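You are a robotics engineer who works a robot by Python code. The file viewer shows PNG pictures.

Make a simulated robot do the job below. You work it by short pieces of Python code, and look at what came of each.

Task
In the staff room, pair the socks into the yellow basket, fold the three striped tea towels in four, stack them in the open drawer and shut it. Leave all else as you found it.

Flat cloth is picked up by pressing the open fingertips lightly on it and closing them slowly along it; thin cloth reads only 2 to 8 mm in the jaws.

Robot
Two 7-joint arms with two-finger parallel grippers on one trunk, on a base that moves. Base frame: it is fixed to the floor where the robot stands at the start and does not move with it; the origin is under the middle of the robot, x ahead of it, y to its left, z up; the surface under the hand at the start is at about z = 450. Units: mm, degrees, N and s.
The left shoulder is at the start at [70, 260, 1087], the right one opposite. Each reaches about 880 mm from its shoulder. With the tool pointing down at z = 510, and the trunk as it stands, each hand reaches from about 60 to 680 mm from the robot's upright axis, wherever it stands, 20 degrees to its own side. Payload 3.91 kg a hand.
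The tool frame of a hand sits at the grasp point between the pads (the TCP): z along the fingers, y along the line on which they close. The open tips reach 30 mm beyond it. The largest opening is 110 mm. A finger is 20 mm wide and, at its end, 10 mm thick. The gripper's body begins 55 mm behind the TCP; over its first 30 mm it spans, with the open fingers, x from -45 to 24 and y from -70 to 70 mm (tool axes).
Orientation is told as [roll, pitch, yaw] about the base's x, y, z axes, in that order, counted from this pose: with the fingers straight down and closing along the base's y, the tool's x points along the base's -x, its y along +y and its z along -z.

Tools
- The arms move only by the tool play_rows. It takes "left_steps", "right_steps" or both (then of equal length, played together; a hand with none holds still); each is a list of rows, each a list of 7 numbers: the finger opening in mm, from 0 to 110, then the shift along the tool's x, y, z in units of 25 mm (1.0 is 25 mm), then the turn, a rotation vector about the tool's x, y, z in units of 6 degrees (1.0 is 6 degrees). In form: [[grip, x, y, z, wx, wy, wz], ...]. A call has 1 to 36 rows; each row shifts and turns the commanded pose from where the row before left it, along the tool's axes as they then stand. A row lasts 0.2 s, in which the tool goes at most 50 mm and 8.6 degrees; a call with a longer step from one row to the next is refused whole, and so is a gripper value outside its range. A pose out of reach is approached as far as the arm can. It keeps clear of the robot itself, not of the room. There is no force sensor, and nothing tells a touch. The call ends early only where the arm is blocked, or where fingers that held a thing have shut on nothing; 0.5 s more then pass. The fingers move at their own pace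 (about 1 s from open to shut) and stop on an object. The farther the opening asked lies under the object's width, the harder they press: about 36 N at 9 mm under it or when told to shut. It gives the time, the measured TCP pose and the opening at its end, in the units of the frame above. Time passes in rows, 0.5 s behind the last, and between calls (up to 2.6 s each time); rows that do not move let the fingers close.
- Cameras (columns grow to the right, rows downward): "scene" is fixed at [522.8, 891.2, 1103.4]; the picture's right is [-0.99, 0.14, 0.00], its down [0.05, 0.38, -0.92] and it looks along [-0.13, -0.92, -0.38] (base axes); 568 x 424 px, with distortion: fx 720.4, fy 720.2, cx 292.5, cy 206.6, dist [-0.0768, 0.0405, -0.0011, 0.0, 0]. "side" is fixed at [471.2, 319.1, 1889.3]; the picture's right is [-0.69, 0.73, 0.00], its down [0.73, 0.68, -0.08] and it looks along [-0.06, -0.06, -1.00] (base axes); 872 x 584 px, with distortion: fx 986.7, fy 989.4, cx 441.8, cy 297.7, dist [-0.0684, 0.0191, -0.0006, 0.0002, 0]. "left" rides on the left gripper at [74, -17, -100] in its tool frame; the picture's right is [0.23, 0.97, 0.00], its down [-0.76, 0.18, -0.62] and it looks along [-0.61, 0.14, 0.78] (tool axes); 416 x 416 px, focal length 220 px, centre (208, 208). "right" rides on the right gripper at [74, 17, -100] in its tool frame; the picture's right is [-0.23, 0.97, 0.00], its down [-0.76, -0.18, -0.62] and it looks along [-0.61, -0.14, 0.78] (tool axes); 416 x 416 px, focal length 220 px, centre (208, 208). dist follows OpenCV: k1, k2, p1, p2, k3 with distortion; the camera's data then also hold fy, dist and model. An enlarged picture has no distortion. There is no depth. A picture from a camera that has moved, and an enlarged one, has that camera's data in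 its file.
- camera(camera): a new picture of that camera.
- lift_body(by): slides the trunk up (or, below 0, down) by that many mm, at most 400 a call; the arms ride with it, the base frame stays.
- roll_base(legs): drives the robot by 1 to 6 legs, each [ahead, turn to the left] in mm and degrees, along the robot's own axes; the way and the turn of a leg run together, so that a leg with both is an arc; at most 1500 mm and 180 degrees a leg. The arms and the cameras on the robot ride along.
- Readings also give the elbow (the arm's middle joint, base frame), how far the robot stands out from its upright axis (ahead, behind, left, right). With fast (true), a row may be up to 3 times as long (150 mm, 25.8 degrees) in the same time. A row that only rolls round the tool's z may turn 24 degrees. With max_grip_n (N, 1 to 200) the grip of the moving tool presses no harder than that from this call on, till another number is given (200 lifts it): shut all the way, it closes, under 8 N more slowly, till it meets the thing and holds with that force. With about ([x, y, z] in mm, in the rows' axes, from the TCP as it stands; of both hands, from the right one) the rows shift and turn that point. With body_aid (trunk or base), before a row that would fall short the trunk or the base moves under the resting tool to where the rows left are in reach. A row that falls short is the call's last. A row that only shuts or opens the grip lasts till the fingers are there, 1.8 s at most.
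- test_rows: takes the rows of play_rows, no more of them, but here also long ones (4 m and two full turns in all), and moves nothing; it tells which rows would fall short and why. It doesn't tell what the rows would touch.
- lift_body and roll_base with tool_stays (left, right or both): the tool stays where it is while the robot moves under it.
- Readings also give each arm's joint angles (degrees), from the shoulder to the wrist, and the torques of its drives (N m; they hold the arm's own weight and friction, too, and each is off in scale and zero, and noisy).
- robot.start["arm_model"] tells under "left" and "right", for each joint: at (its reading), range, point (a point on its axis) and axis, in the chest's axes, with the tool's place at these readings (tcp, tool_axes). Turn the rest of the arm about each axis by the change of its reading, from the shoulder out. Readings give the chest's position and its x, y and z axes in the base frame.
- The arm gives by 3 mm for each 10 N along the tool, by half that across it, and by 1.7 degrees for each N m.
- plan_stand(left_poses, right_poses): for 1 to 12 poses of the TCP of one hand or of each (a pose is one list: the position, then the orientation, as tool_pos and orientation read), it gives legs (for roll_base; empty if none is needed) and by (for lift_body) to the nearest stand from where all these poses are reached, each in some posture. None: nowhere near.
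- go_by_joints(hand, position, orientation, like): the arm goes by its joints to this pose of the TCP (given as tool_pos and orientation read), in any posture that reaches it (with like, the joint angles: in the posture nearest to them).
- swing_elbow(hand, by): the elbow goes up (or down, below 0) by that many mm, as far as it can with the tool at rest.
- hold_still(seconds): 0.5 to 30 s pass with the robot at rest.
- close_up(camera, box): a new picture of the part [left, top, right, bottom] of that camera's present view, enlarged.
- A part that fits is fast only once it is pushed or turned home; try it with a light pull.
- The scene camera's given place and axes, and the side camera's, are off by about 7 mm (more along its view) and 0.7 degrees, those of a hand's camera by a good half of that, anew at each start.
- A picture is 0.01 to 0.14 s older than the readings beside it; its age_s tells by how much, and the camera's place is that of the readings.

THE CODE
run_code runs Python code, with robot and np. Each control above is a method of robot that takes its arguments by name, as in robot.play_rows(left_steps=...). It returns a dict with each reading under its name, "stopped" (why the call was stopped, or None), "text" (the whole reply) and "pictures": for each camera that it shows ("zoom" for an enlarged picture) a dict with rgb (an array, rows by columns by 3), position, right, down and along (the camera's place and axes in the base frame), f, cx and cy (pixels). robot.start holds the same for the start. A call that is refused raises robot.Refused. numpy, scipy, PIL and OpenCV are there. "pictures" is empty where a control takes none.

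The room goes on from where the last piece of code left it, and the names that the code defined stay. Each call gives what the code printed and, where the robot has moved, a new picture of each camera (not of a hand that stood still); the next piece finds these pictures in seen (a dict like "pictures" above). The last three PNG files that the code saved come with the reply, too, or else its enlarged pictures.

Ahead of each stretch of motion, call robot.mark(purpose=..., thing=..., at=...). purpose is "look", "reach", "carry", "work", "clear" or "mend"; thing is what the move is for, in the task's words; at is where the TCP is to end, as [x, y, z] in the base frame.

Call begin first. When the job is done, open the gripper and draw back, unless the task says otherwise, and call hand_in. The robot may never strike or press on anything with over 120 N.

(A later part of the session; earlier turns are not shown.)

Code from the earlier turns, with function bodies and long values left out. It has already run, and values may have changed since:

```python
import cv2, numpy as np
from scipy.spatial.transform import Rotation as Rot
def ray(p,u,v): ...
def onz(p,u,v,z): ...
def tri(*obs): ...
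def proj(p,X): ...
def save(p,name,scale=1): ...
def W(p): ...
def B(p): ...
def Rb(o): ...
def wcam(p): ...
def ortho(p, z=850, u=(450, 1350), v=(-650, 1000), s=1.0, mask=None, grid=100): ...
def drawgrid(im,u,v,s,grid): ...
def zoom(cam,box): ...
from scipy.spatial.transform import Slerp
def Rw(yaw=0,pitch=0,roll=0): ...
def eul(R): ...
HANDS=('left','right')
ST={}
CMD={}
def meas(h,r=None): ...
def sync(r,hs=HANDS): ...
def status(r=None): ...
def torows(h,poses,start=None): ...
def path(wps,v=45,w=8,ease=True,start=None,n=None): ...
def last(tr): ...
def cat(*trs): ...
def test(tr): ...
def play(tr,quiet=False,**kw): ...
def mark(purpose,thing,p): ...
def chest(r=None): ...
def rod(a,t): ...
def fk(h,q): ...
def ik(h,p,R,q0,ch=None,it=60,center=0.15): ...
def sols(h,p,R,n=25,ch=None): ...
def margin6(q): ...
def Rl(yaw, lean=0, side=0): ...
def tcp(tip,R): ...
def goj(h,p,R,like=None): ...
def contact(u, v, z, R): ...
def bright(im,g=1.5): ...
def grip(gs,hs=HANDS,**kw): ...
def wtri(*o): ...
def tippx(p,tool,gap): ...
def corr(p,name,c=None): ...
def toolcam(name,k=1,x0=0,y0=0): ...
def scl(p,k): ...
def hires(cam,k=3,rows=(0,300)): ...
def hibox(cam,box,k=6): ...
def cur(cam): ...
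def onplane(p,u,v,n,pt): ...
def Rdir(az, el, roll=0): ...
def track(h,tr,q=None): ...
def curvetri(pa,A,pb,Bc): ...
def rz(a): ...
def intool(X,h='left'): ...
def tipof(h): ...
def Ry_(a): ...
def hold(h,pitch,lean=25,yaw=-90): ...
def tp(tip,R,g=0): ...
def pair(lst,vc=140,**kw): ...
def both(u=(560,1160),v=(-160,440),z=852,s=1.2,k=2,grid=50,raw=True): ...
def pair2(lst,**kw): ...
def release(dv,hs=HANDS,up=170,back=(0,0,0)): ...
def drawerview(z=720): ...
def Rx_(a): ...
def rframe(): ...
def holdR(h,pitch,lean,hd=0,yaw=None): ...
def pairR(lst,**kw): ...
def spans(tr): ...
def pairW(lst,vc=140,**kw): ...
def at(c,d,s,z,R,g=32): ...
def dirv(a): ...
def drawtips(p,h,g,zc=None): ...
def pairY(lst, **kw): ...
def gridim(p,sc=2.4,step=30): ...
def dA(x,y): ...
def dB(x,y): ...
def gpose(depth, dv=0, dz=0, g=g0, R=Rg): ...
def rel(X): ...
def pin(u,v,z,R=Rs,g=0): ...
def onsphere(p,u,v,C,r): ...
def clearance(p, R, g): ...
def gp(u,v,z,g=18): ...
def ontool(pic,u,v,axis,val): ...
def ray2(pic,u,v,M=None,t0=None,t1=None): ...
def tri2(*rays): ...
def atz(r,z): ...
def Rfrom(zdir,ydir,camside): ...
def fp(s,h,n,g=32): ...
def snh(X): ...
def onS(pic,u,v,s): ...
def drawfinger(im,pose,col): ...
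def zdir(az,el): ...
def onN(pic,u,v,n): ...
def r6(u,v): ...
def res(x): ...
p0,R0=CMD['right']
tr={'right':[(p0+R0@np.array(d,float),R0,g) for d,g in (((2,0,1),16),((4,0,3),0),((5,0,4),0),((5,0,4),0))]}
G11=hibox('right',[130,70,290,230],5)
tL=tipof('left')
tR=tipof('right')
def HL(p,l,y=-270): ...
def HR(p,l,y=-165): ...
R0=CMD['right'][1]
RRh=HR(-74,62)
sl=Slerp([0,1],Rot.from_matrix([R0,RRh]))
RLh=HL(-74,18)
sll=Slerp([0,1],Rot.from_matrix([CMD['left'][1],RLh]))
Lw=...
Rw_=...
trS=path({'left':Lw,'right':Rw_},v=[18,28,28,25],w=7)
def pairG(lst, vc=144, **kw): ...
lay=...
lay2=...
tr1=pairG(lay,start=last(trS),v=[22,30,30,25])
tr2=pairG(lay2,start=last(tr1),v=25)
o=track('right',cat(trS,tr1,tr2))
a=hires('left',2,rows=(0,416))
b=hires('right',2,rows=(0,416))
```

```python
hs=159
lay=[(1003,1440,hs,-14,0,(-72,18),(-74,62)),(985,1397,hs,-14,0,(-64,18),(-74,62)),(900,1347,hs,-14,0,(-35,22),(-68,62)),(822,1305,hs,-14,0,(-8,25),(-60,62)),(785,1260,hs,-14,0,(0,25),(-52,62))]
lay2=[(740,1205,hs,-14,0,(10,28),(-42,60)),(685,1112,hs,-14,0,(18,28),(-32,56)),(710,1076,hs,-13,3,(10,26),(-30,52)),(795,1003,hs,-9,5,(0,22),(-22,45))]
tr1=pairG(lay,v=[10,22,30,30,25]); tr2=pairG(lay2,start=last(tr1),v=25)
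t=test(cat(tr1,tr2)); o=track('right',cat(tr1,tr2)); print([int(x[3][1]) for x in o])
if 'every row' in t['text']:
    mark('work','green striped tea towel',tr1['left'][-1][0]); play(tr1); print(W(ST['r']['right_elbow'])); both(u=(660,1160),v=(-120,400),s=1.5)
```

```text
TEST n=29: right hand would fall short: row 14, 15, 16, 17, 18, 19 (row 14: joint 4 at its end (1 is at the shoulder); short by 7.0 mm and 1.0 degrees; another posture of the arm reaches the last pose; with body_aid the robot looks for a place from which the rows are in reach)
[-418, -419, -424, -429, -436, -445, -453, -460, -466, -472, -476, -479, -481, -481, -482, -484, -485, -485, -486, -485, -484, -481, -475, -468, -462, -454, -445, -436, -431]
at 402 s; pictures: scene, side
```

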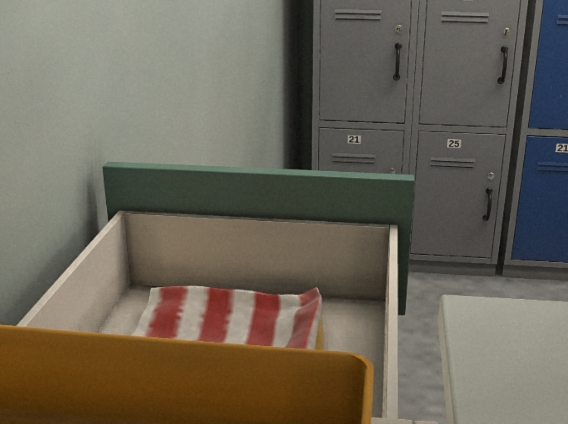

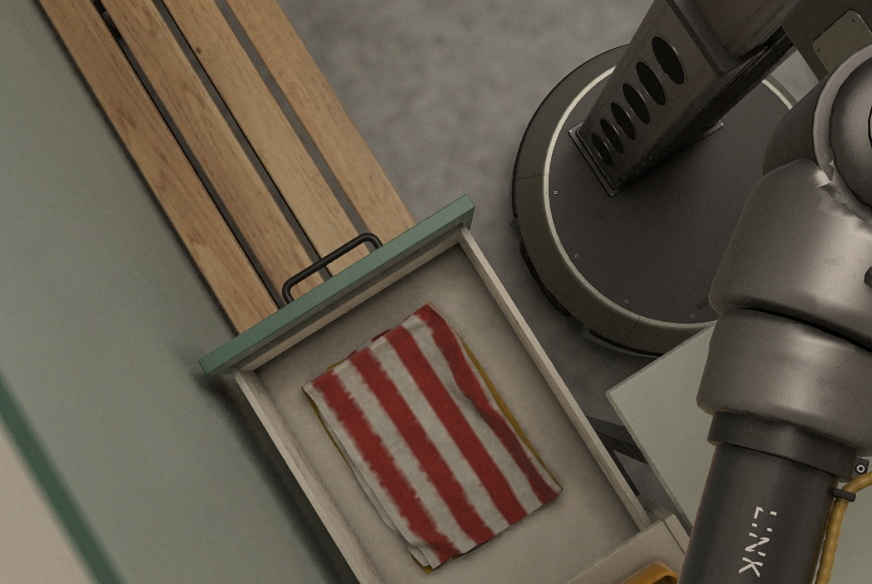

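```python
def pairG(lst,vc=144,**kw):
    L=[];R=[]
    for u,z,s,dz,k,a,b in lst:
        L.append(tp([u+k,vc+s,z],HL(*a))); R.append(tp([u-k,vc-s,z+dz],Rdir(*b)))
    return path({'left':L,'right':R},**kw)
lay=[(1003,1440,hs,-14,0,(-72,18),(64,-9,0)),(985,1397,hs,-14,0,(-64,18),(70,-13,0)),(900,1347,hs,-14,0,(-35,22),(86,-20,3)),(822,1305,hs,-14,0,(-8,25),(98,-24,6)),(785,1260,hs,-14,0,(0,25),(103,-26,10))]
lay2=[(740,1205,hs,-14,0,(10,28),(108,-28,10)),(685,1112,hs,-14,0,(18,28),(112,-30,12)),(710,1076,hs,-13,3,(10,26),(108,-32,20)),(795,1003,hs,-9,5,(0,22),(100,-38,40))]
tr1=pairG(lay,v=[10,22,30,30,25]); tr2=pairG(lay2,start=last(tr1),v=25)
t=test(cat(tr1,tr2)); o=track('right',cat(tr1,tr2)); print([int(x[3][1]) for x in o],[int(x[2]) for x in o])
if 'every row' in t['text'] and min(x[3][1] for x in o)>-475:
    mark('work','green striped tea towel',tr1['left'][-1][0]); play(tr1); print(W(ST['r']['right_elbow'])); both(u=(660,1160),v=(-120,400),s=1.5)
```

```text
TEST n=29: every row is in reach
[-417, -416, -417, -419, -421, -425, -429, -432, -436, -439, -441, -443, -444, -444, -444, -445, -446, -446, -447, -448, -447, -443, -441, -436, -431, -425, -418, -409, -404] [38, 39, 39, 39, 38, 37, 34, 32, 30, 27, 25, 23, 22, 21, 20, 18, 17, 16, 14, 13, 13, 15, 17, 20, 23, 26, 30, 33, 35]
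left pos [ 783.6  315.8 1288.2] ypr [90.2 25.2  0.2] gap 1.8 err [-1.4  0.1  1. ] q [117.3, 47.1, -93.9, 132.4, -61.8, 24.5, -83.7]
right pos [ 790.6  -41.4 1259.1] ypr [-98.6  62.5 -19.4] gap 1.8 err [-0.5 -0.1 -0.1] q [88.7, 64.1, -88.0, 122.7, -35.0, 38.8, -103.2]
t 405.2 stopped None
[ 649.3 -445.7 1381. ]
at 406 s; pictures: scene, right, left, side, a.png, b.png
```

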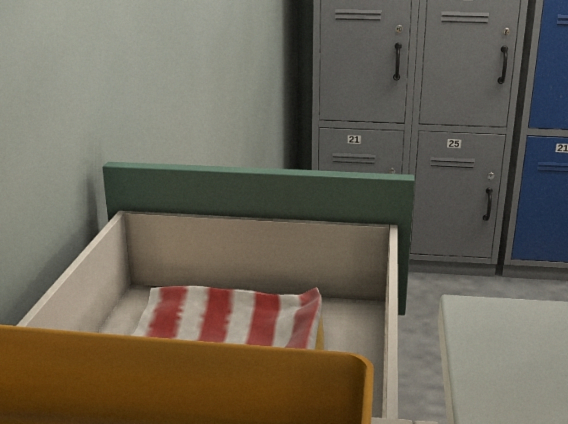

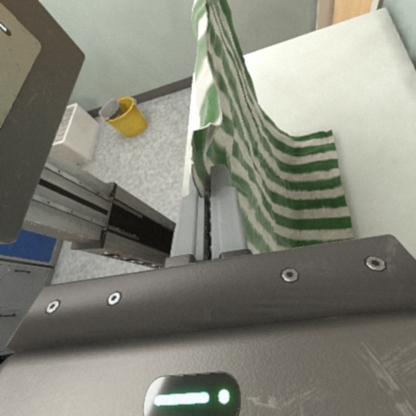

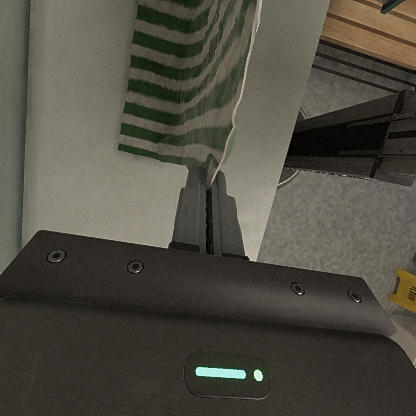

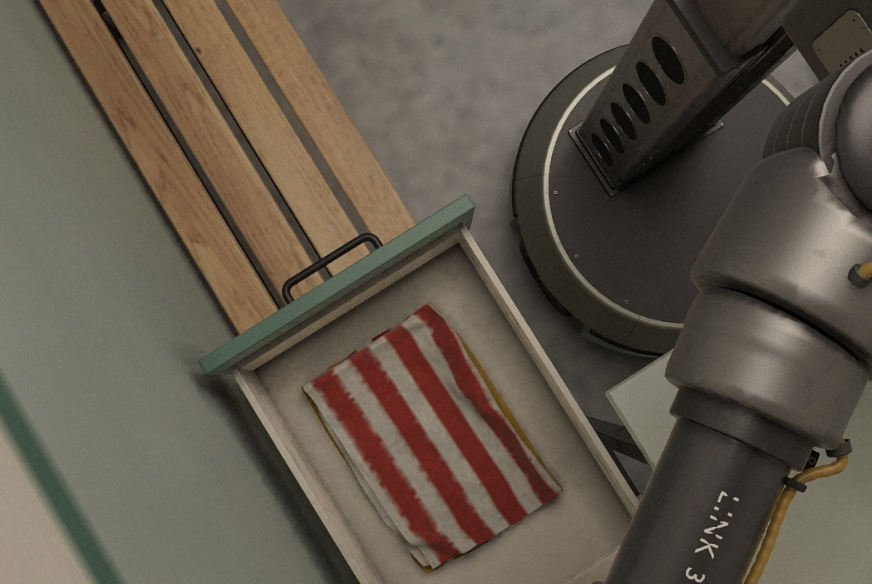

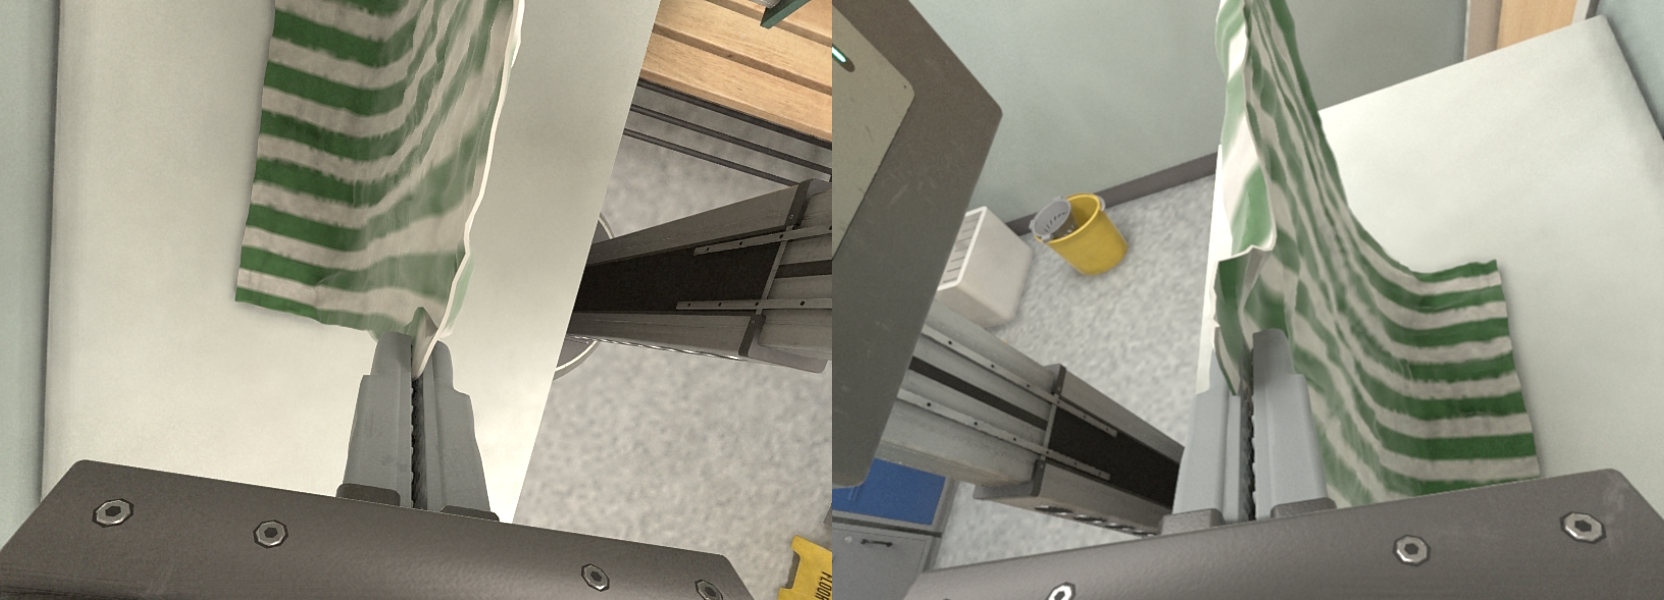

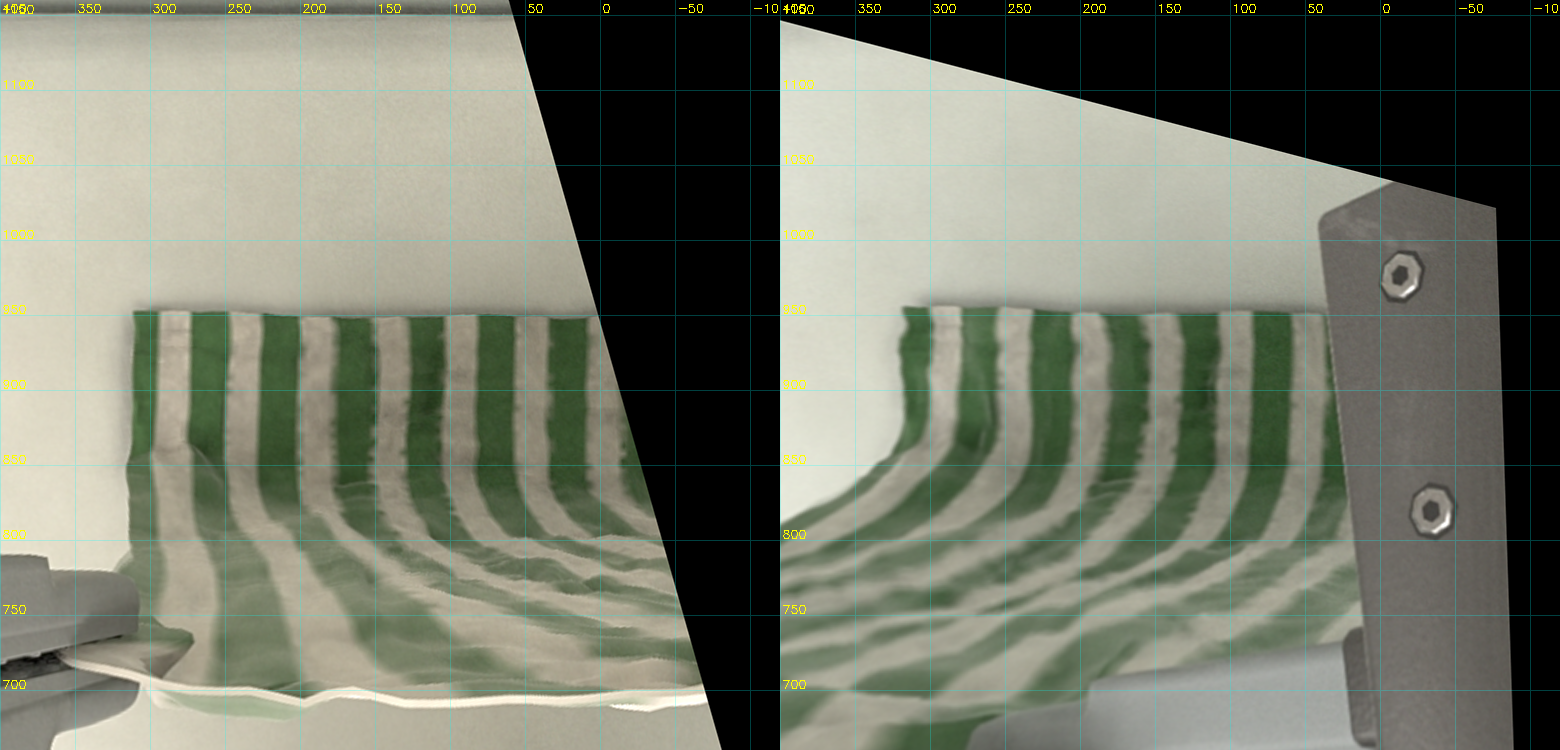

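```python
lay2=[(742,1205,hs,-14,0,(10,28),(108,-28,10)),(688,1118,hs,-14,0,(18,28),(112,-30,12)),(718,1082,hs,-13,3,(10,26),(108,-32,20)),(835,1020,hs,-9,6,(-2,22,-275),(100,-38,42))]
tr2=pairG(lay2,vc=137,v=25); t=test(tr2); o=track('right',tr2); print(min(int(x[3][1]) for x in o))
if 'every row' in t['text']:
    mark('work','green striped tea towel',tr2['left'][-1][0]); play(tr2); both(u=(600,1060),v=(-120,400),s=1.5)
```

```text
TEST n=15: every row is in reach
-451
left pos [ 838.   307.7 1048.7] ypr [84.2 21.6 -3.9] gap 1.8 err [-2.   0.4  0.9] q [88.5, 39.4, -107.8, 116.4, -51.9, -5.0, -112.3]
right pos [ 832.7  -44.6 1029.6] ypr [-135.1   36.2  -40.4] gap 1.8 err [-0.4  0.6  0.1] q [71.0, 51.6, -98.3, 102.7, -36.4, 24.5, -96.9]
t 410.1 stopped None
at 410 s; pictures: scene, right, left, side, a.png, b.png
```

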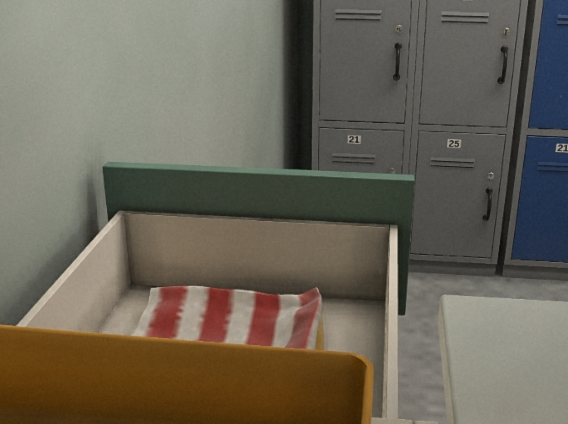

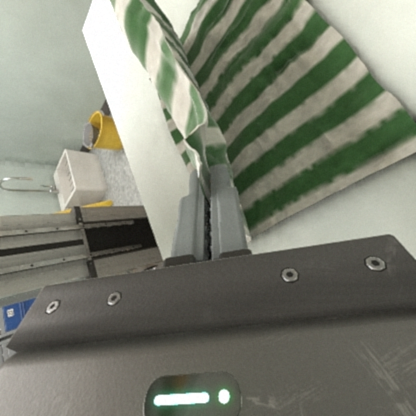

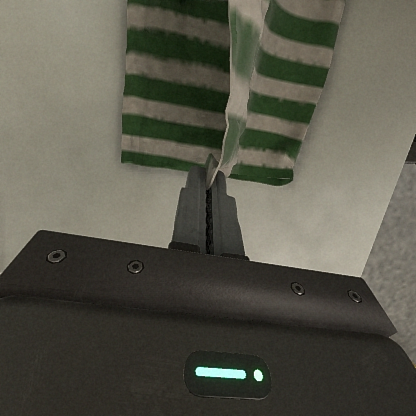

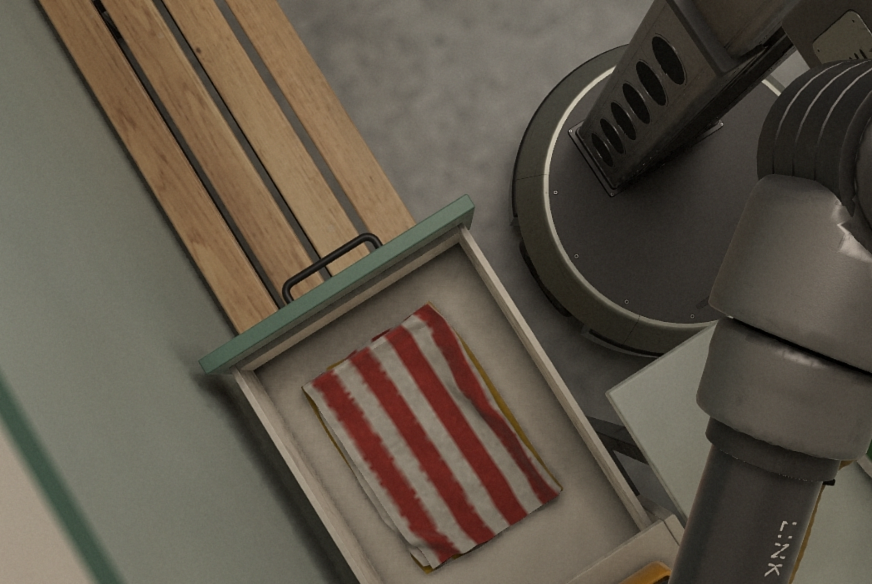

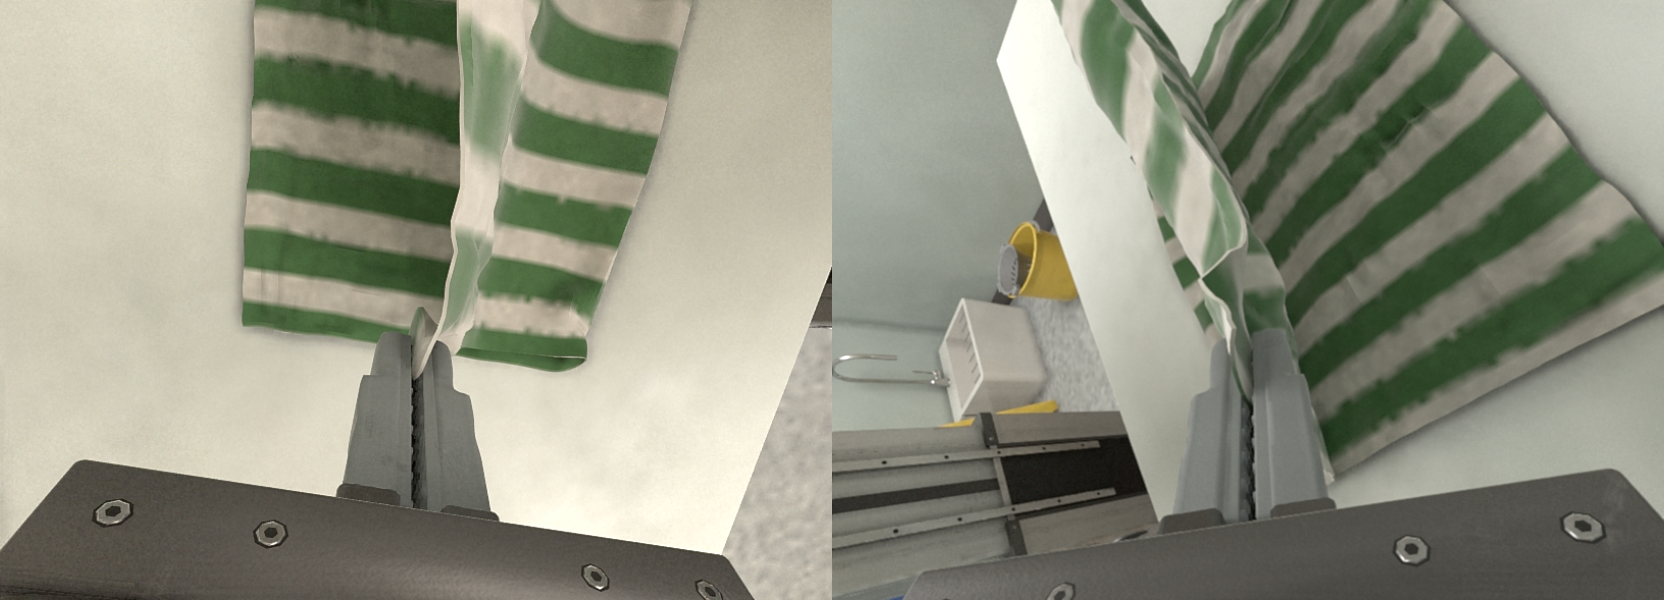

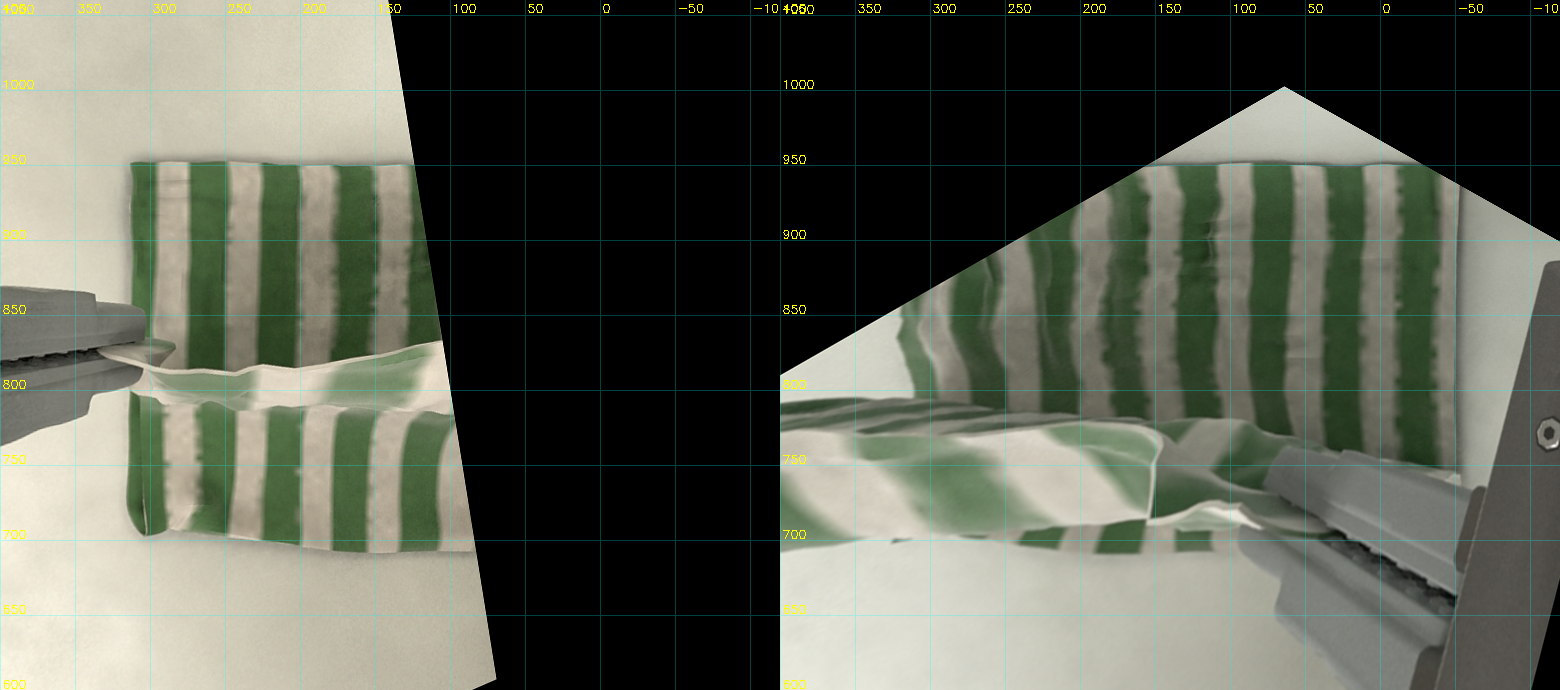

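```python
def two(Ls,Rs,**kw): return path({'left':[tp(t,R) for t,R in Ls],'right':[tp(t,R) for t,R in Rs]},**kw)
Ls=[([900,297,965],HL(6,18,-280)),([935,298,893],HL(14,14,-285))]
Rs=[([886,-22,960],HR(-22,46,-165)),([920,-23,891],HR(-6,38,-162))]
tr=two(Ls,Rs,v=[22,18]); 
trl=two([([935,299,862],HL(16,14,-285))],[([920,-23,866],HR(-3,38,-162))],v=10,start=last(tr))
t=test(cat(tr,trl)); print(spans(tr))
if 'every row' in t['text']:
    play(tr); both(u=(740,1000),v=(-100,380),s=1.7,z=865)
```

```text
TEST n=15: every row is in reach
[318, 318, 318, 319, 319, 320, 320, 321, 321, 321]
left pos [940.5 305.3 922.6] ypr [78.1 17.  10.4] gap 1.8 err [-1.5  0.1  1.4] q [79.4, 13.8, -119.9, 59.0, -54.7, 26.6, -143.1]
right pos [916.9 -39.9 914.9] ypr [-164.8   16.8  -35.2] gap 1.8 err [-0.7  1.6  0.4] q [63.3, 39.0, -97.5, 82.5, -34.6, 9.6, -71.5]
t 412.8 stopped None
at 413 s; pictures: scene, right, left, side, a.png, b.png
```

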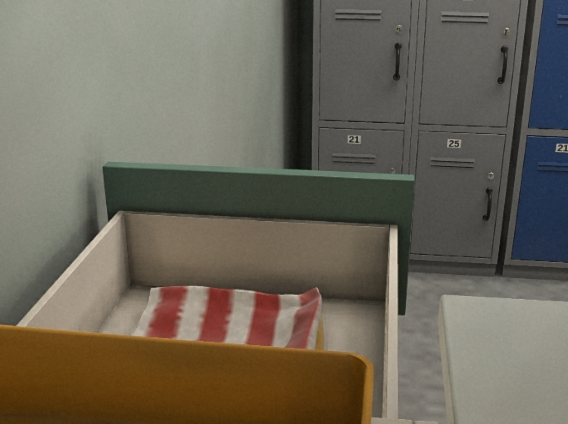

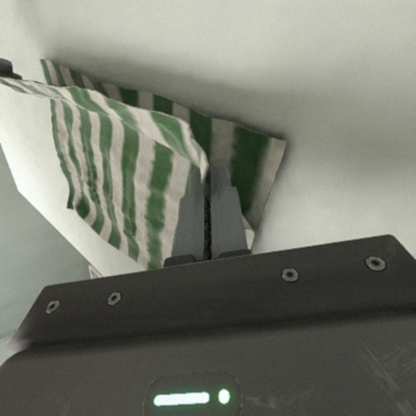

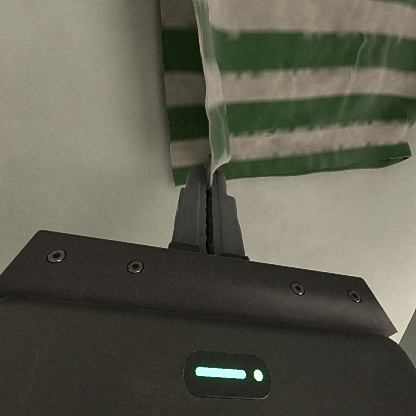

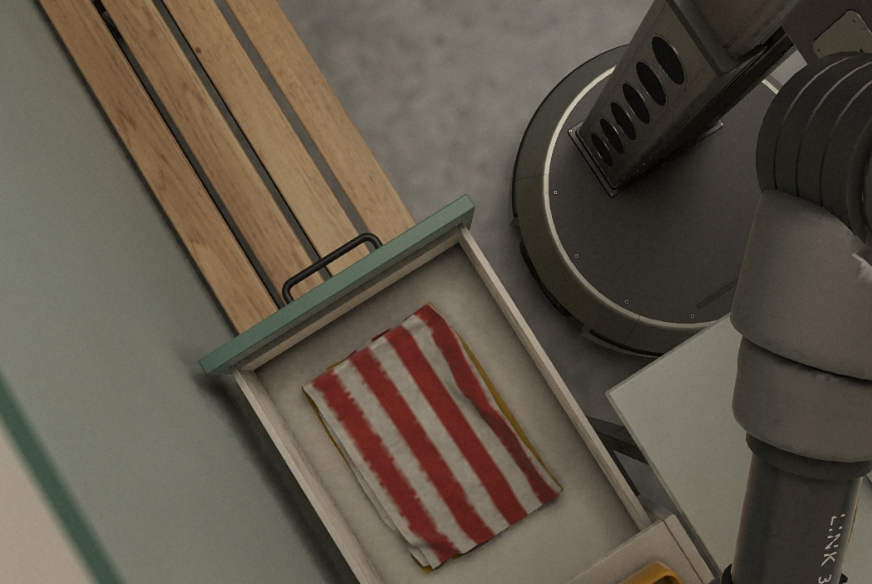

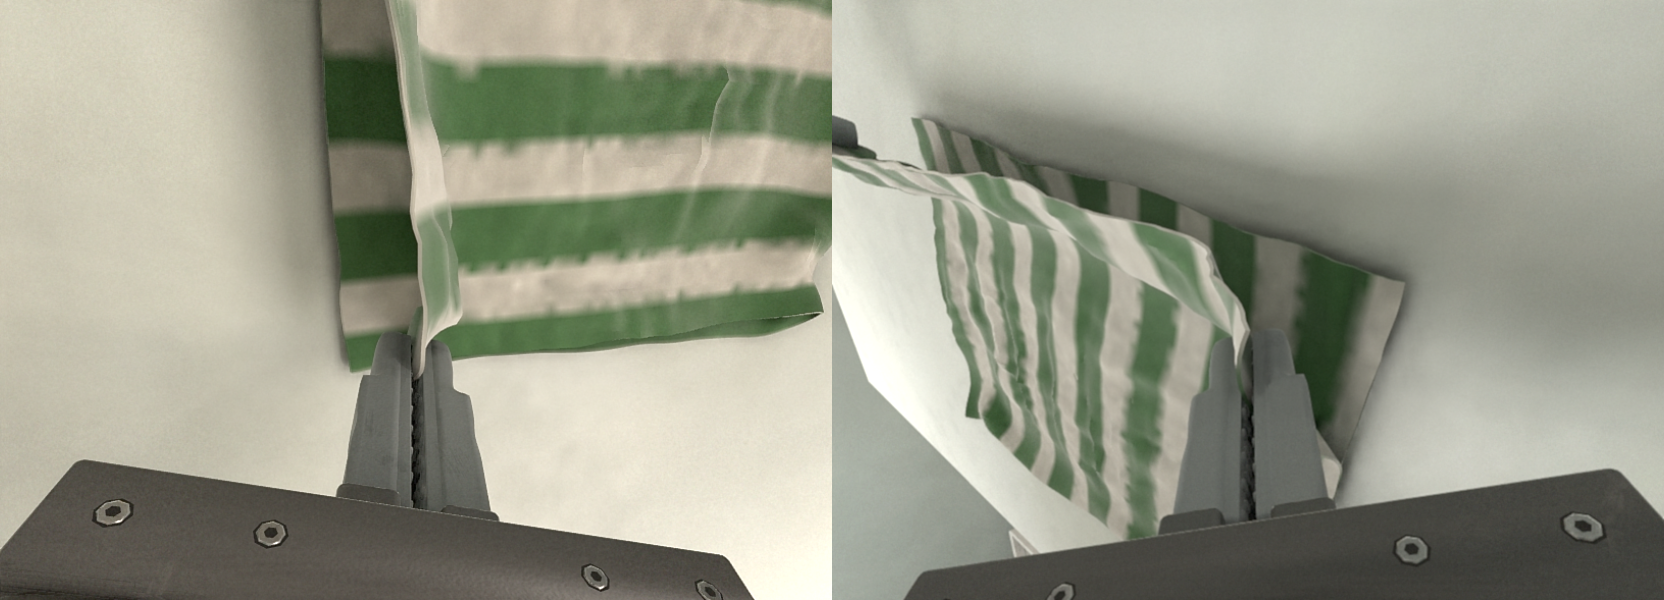

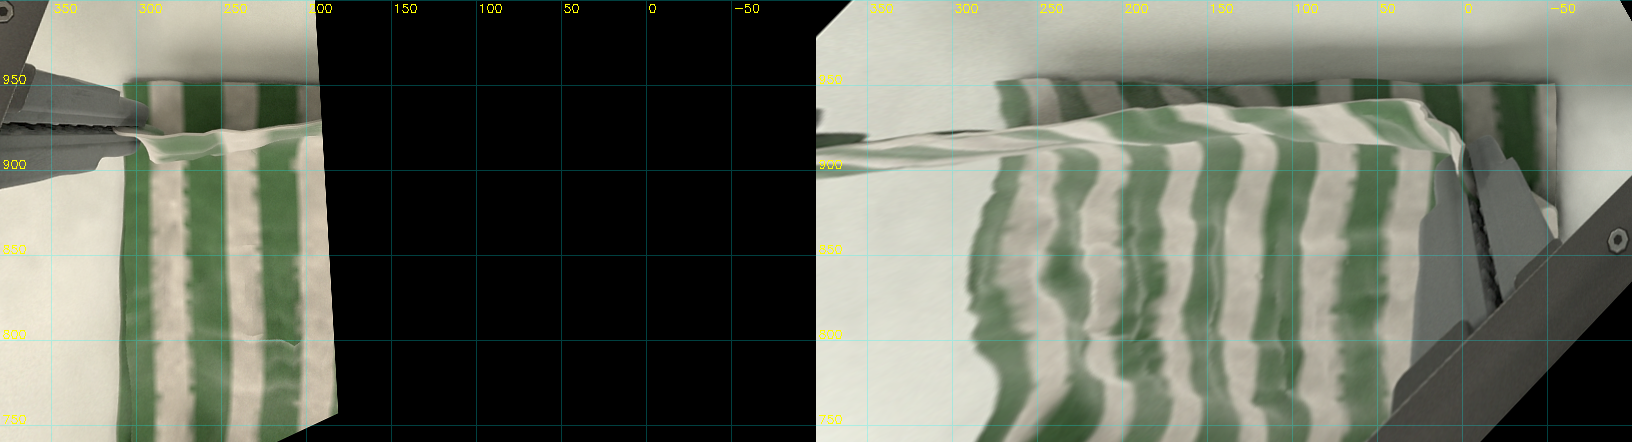

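```python
trl=two([([943,299,875],HL(16,14,-285)),([943,299,862],HL(16,14,-285))],[([928,-23,877],HR(-3,38,-162)),([928,-23,866],HR(-3,38,-162))],v=[10,8])
dv={'left':np.array([24,10,0.]),'right':np.array([8,-32,0.])}
rel_={h:[(trl[h][-1][0]+dv[h]*f+[0,0,dz*(1 if h=='left' else 2)],trl[h][-1][1],g) for f,dz,g in ((0.03,0.5,14),(0.15,1.5,22),(0.45,2.5,24),(0.8,4,24),(1.05,7,24))] for h in HANDS}
up=path({'left':[(rel_['left'][-1][0]+[0,6,55],None,24),tp([925,225,1040],Rl(-185,-8),40)],'right':[(rel_['right'][-1][0]+[0,-12,50],None,24),tp([820,20,1040],Rl(-172,-9),40)]},v=[22,42],start=last(rel_))
T=cat(trl,rel_,up); t=test(T)
if 'every row' in t['text']:
    mark('work','green striped tea towel',trl['left'][-1][0]); play(cat(trl,rel_),quiet=True)
    mark('clear','green striped tea towel',up['left'][-1][0]); play(up); both(u=(630,1030),v=(-100,360),s=1.7,z=855)
```

```text
TEST n=26: every row is in reach
left pos [ 919.4  225.6 1070.6] ypr [175.    7.9   0.2] gap 40.2 err [-1.4  0.3  0.9] q [94.5, 11.1, -108.2, 94.8, -70.5, -4.7, -11.8]
right pos [ 814.4   19.  1069.9] ypr [-171.9    9.1   -0.3] gap 39.9 err [-0.9 -0.3  0.3] q [97.4, 16.5, -112.6, 123.6, -69.8, -14.3, 6.9]
t 419.8 stopped None
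at 420 s; pictures: scene, right, left, side, a.png, b.png
```

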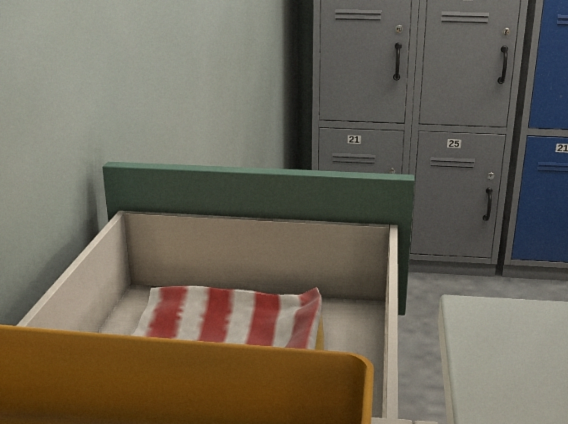

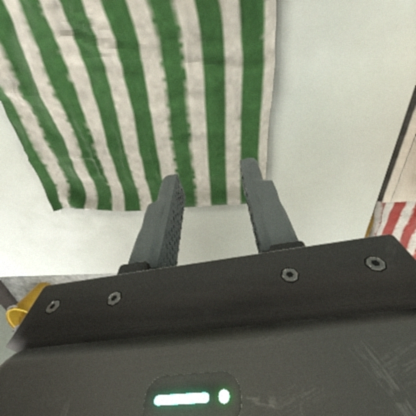

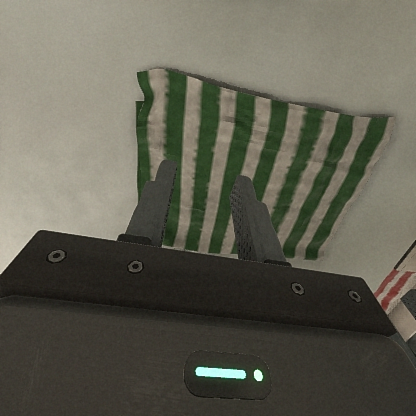

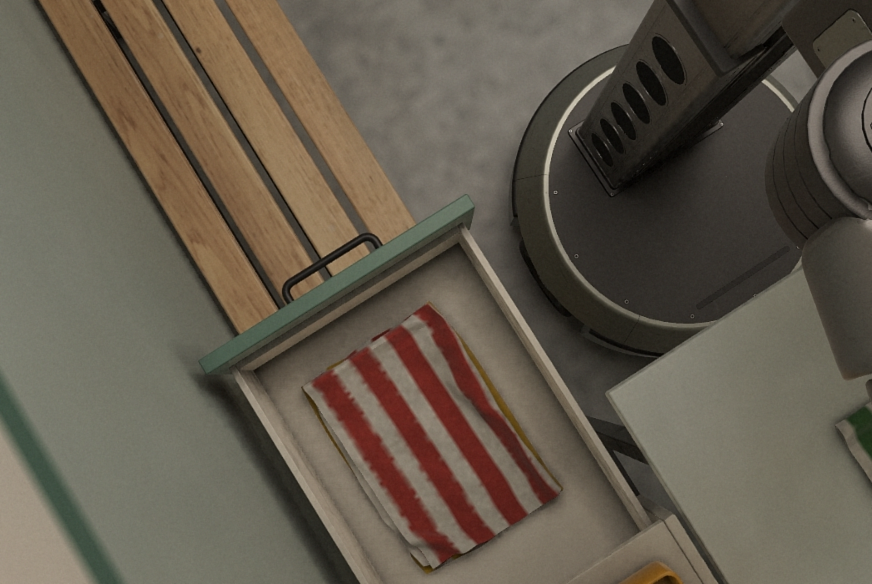

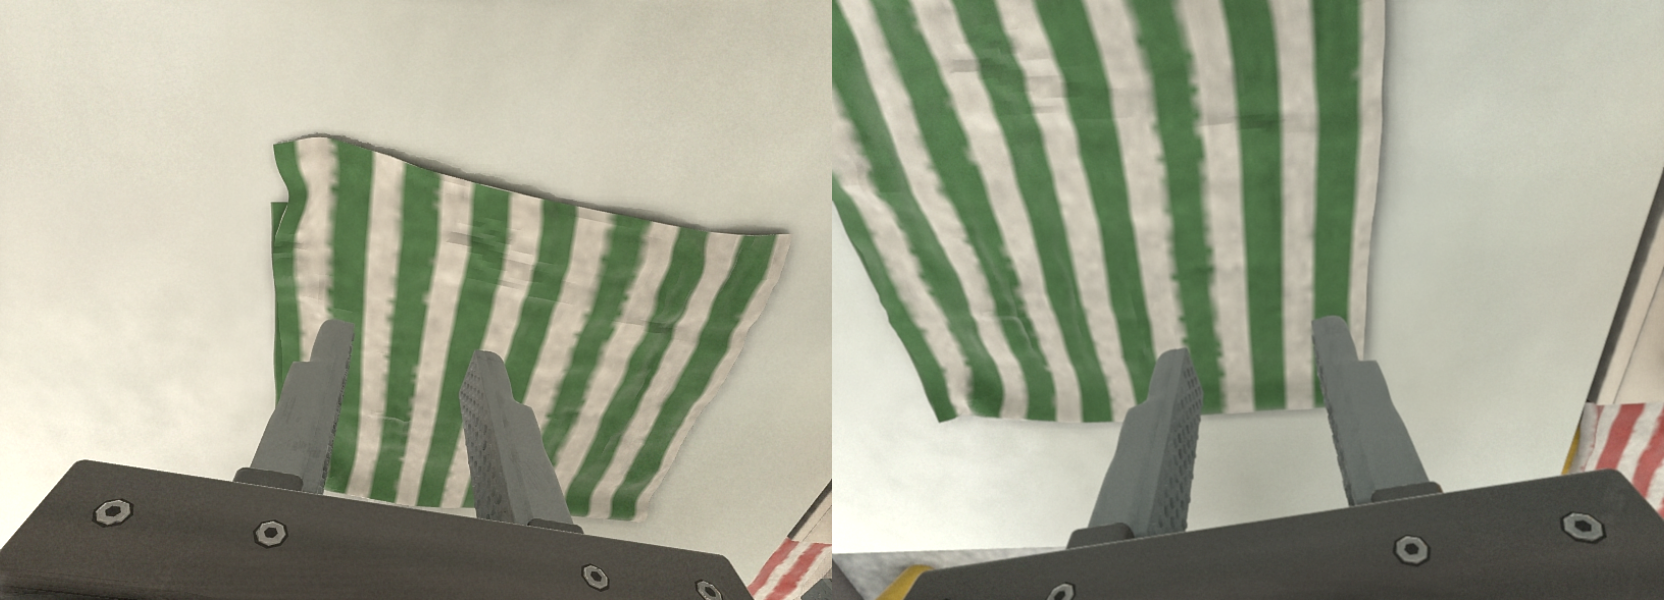

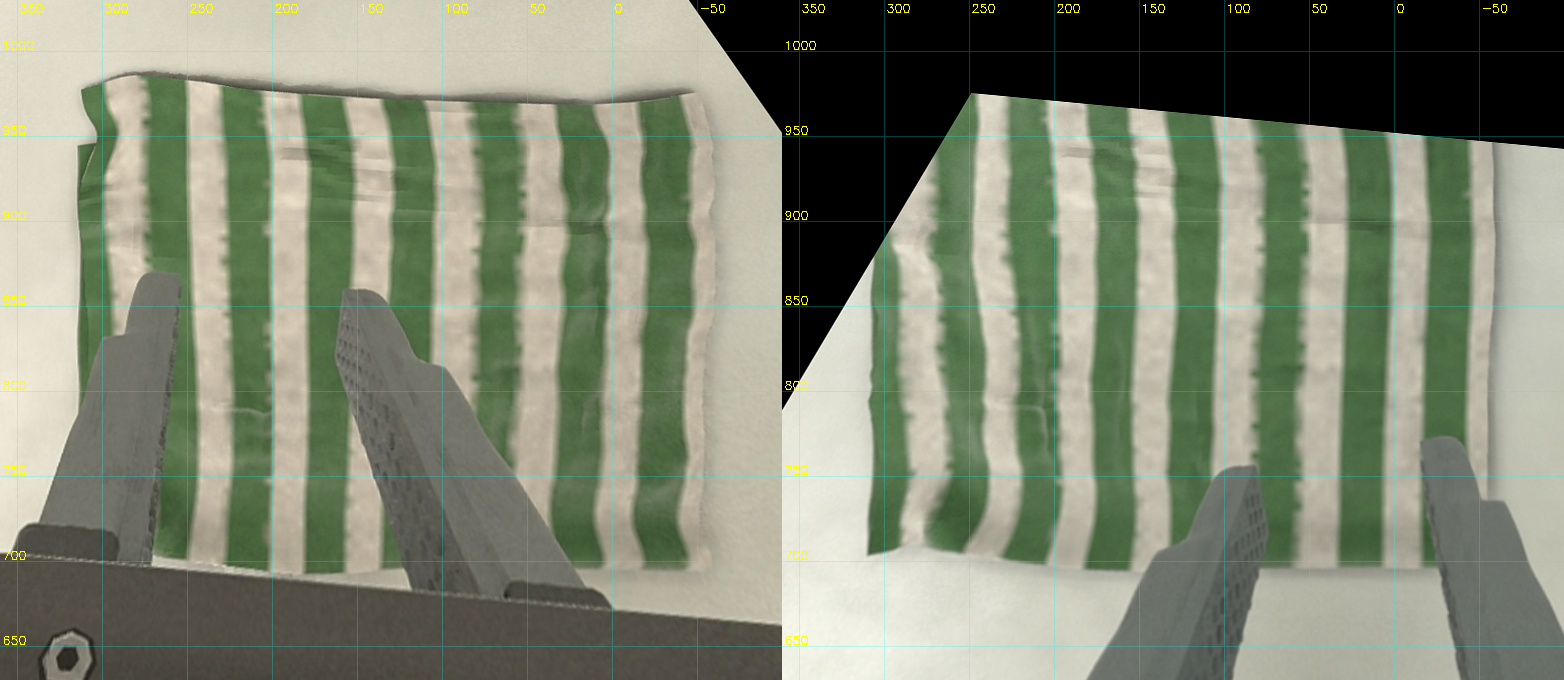

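```python
Uc,Vc=830,128
pF=np.array([Uc+95,Vc]); pN=np.array([Uc-95,Vc])
RF=Rl(-180,0); RN=Rl(-180,-9)
tr=path({'left':[(contact(pF[0],pF[1]+12,915,RF),RF,40),(contact(*pF,868,RF),RF,40)],
         'right':[(contact(pN[0]+6,pN[1]-14,915,RN),RN,40),(contact(*pN,868,RN),RN,40)]},v=[42,25])
dn={'left':[(contact(*pF,z,RF),RF,g) for z,g in ((858,40),(852,40),(849.0,40),(849.0,40),(849,28),(849,16),(849,0),(849,0))],
    'right':[(contact(*pN,z,RN),RN,g) for z,g in ((858,40),(852,40),(848.7,40),(848.7,40),(848.7,28),(848.7,16),(848.7,0),(848.7,0))]}
T=cat(tr,dn); t=test(T)
if 'every row' in t['text']:
    mark('reach','green striped tea towel',dn['left'][-1][0]); play(T)
    a=hires('left',2); b=hires('right',2); save(np.hstack([a['rgb'],b['rgb']]),'a.png')
```

```text
TEST n=16: every row is in reach
left pos [923.3 127.5 882.3] ypr [180.    0.2   0. ] gap 2.1 err [-1.7 -0.5  3.3] q [72.5, -13.3, -119.2, 45.2, -60.2, 4.4, -26.2]
right pos [728.9 128.6 882.8] ypr [-179.7    9.3   -0.2] gap 2.1 err [-1.4  0.6  2.9] q [72.0, -6.4, -123.6, 101.4, -65.3, -32.4, 18.8]
t 424.5 stopped None
at 425 s; pictures: scene, right, left, side, a.png
```

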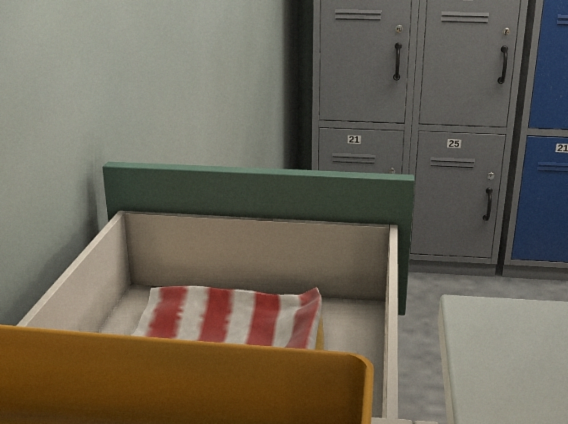

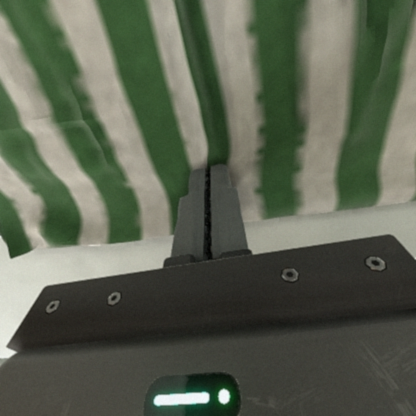

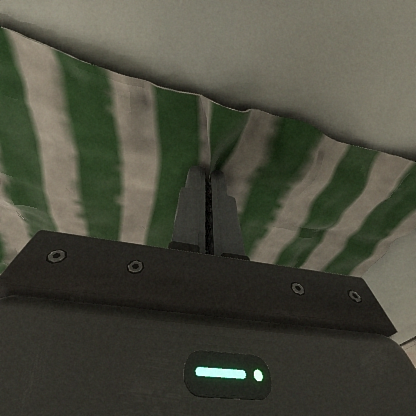

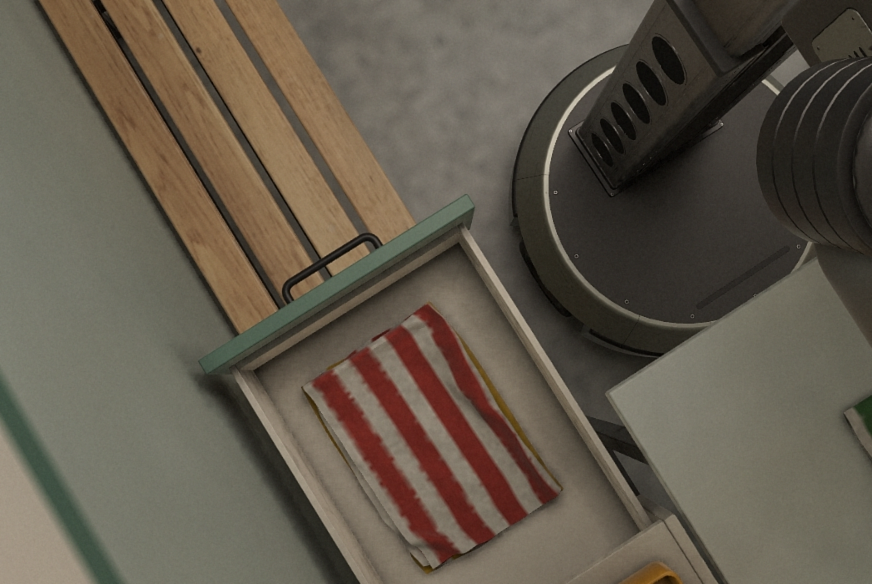

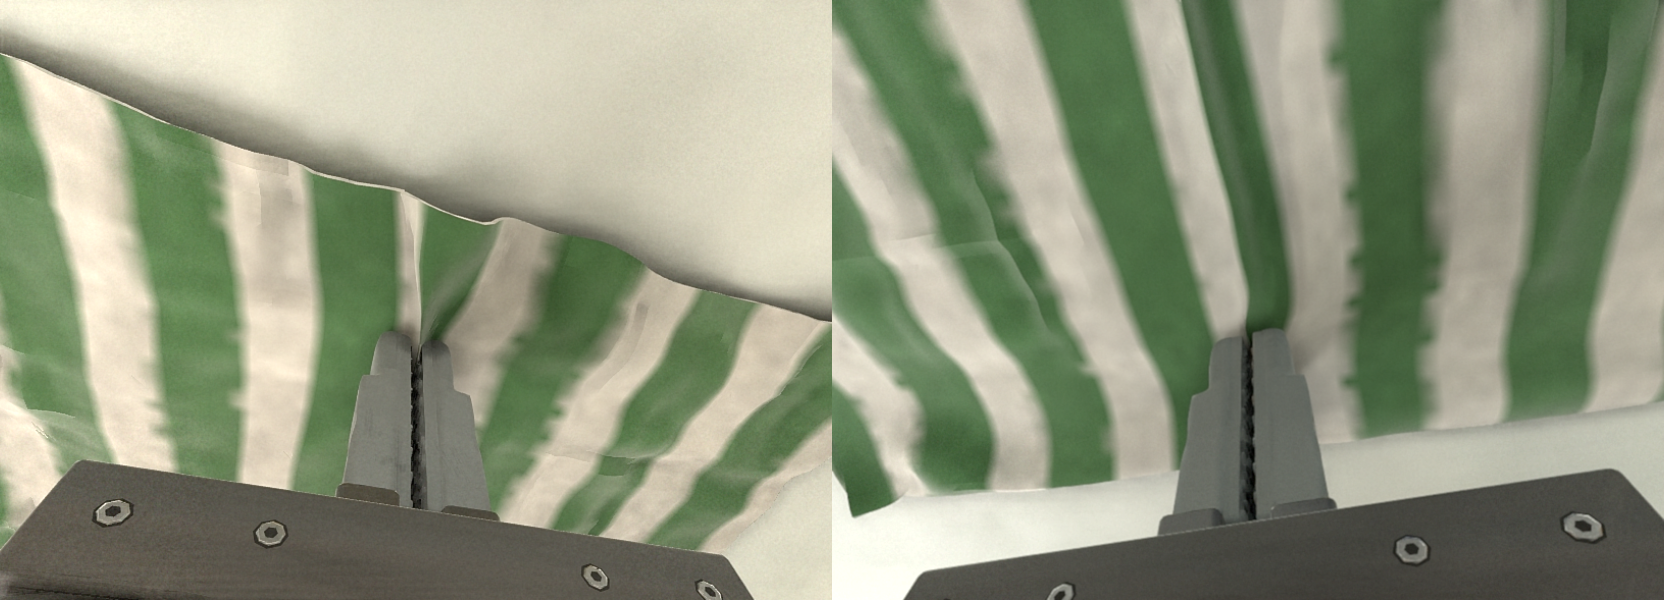

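```python
a=hires('left',4); b=hires('right',3)
save(np.hstack([ortho(a,z=853,u=(660,1020),v=(-100,360),s=1.9,grid=50),ortho(b,z=853,u=(660,1020),v=(-100,360),s=1.9,grid=50)]),'b.png')
z_=hibox('left',[300,130,416,290],6); z2=hibox('left',[170,80,280,190],6); save(z_['rgb'],'a.png'); save(z2['rgb'],'c.png',1.3)
```

```text
at 425 s; pictures: b.png, a.png, c.png
```

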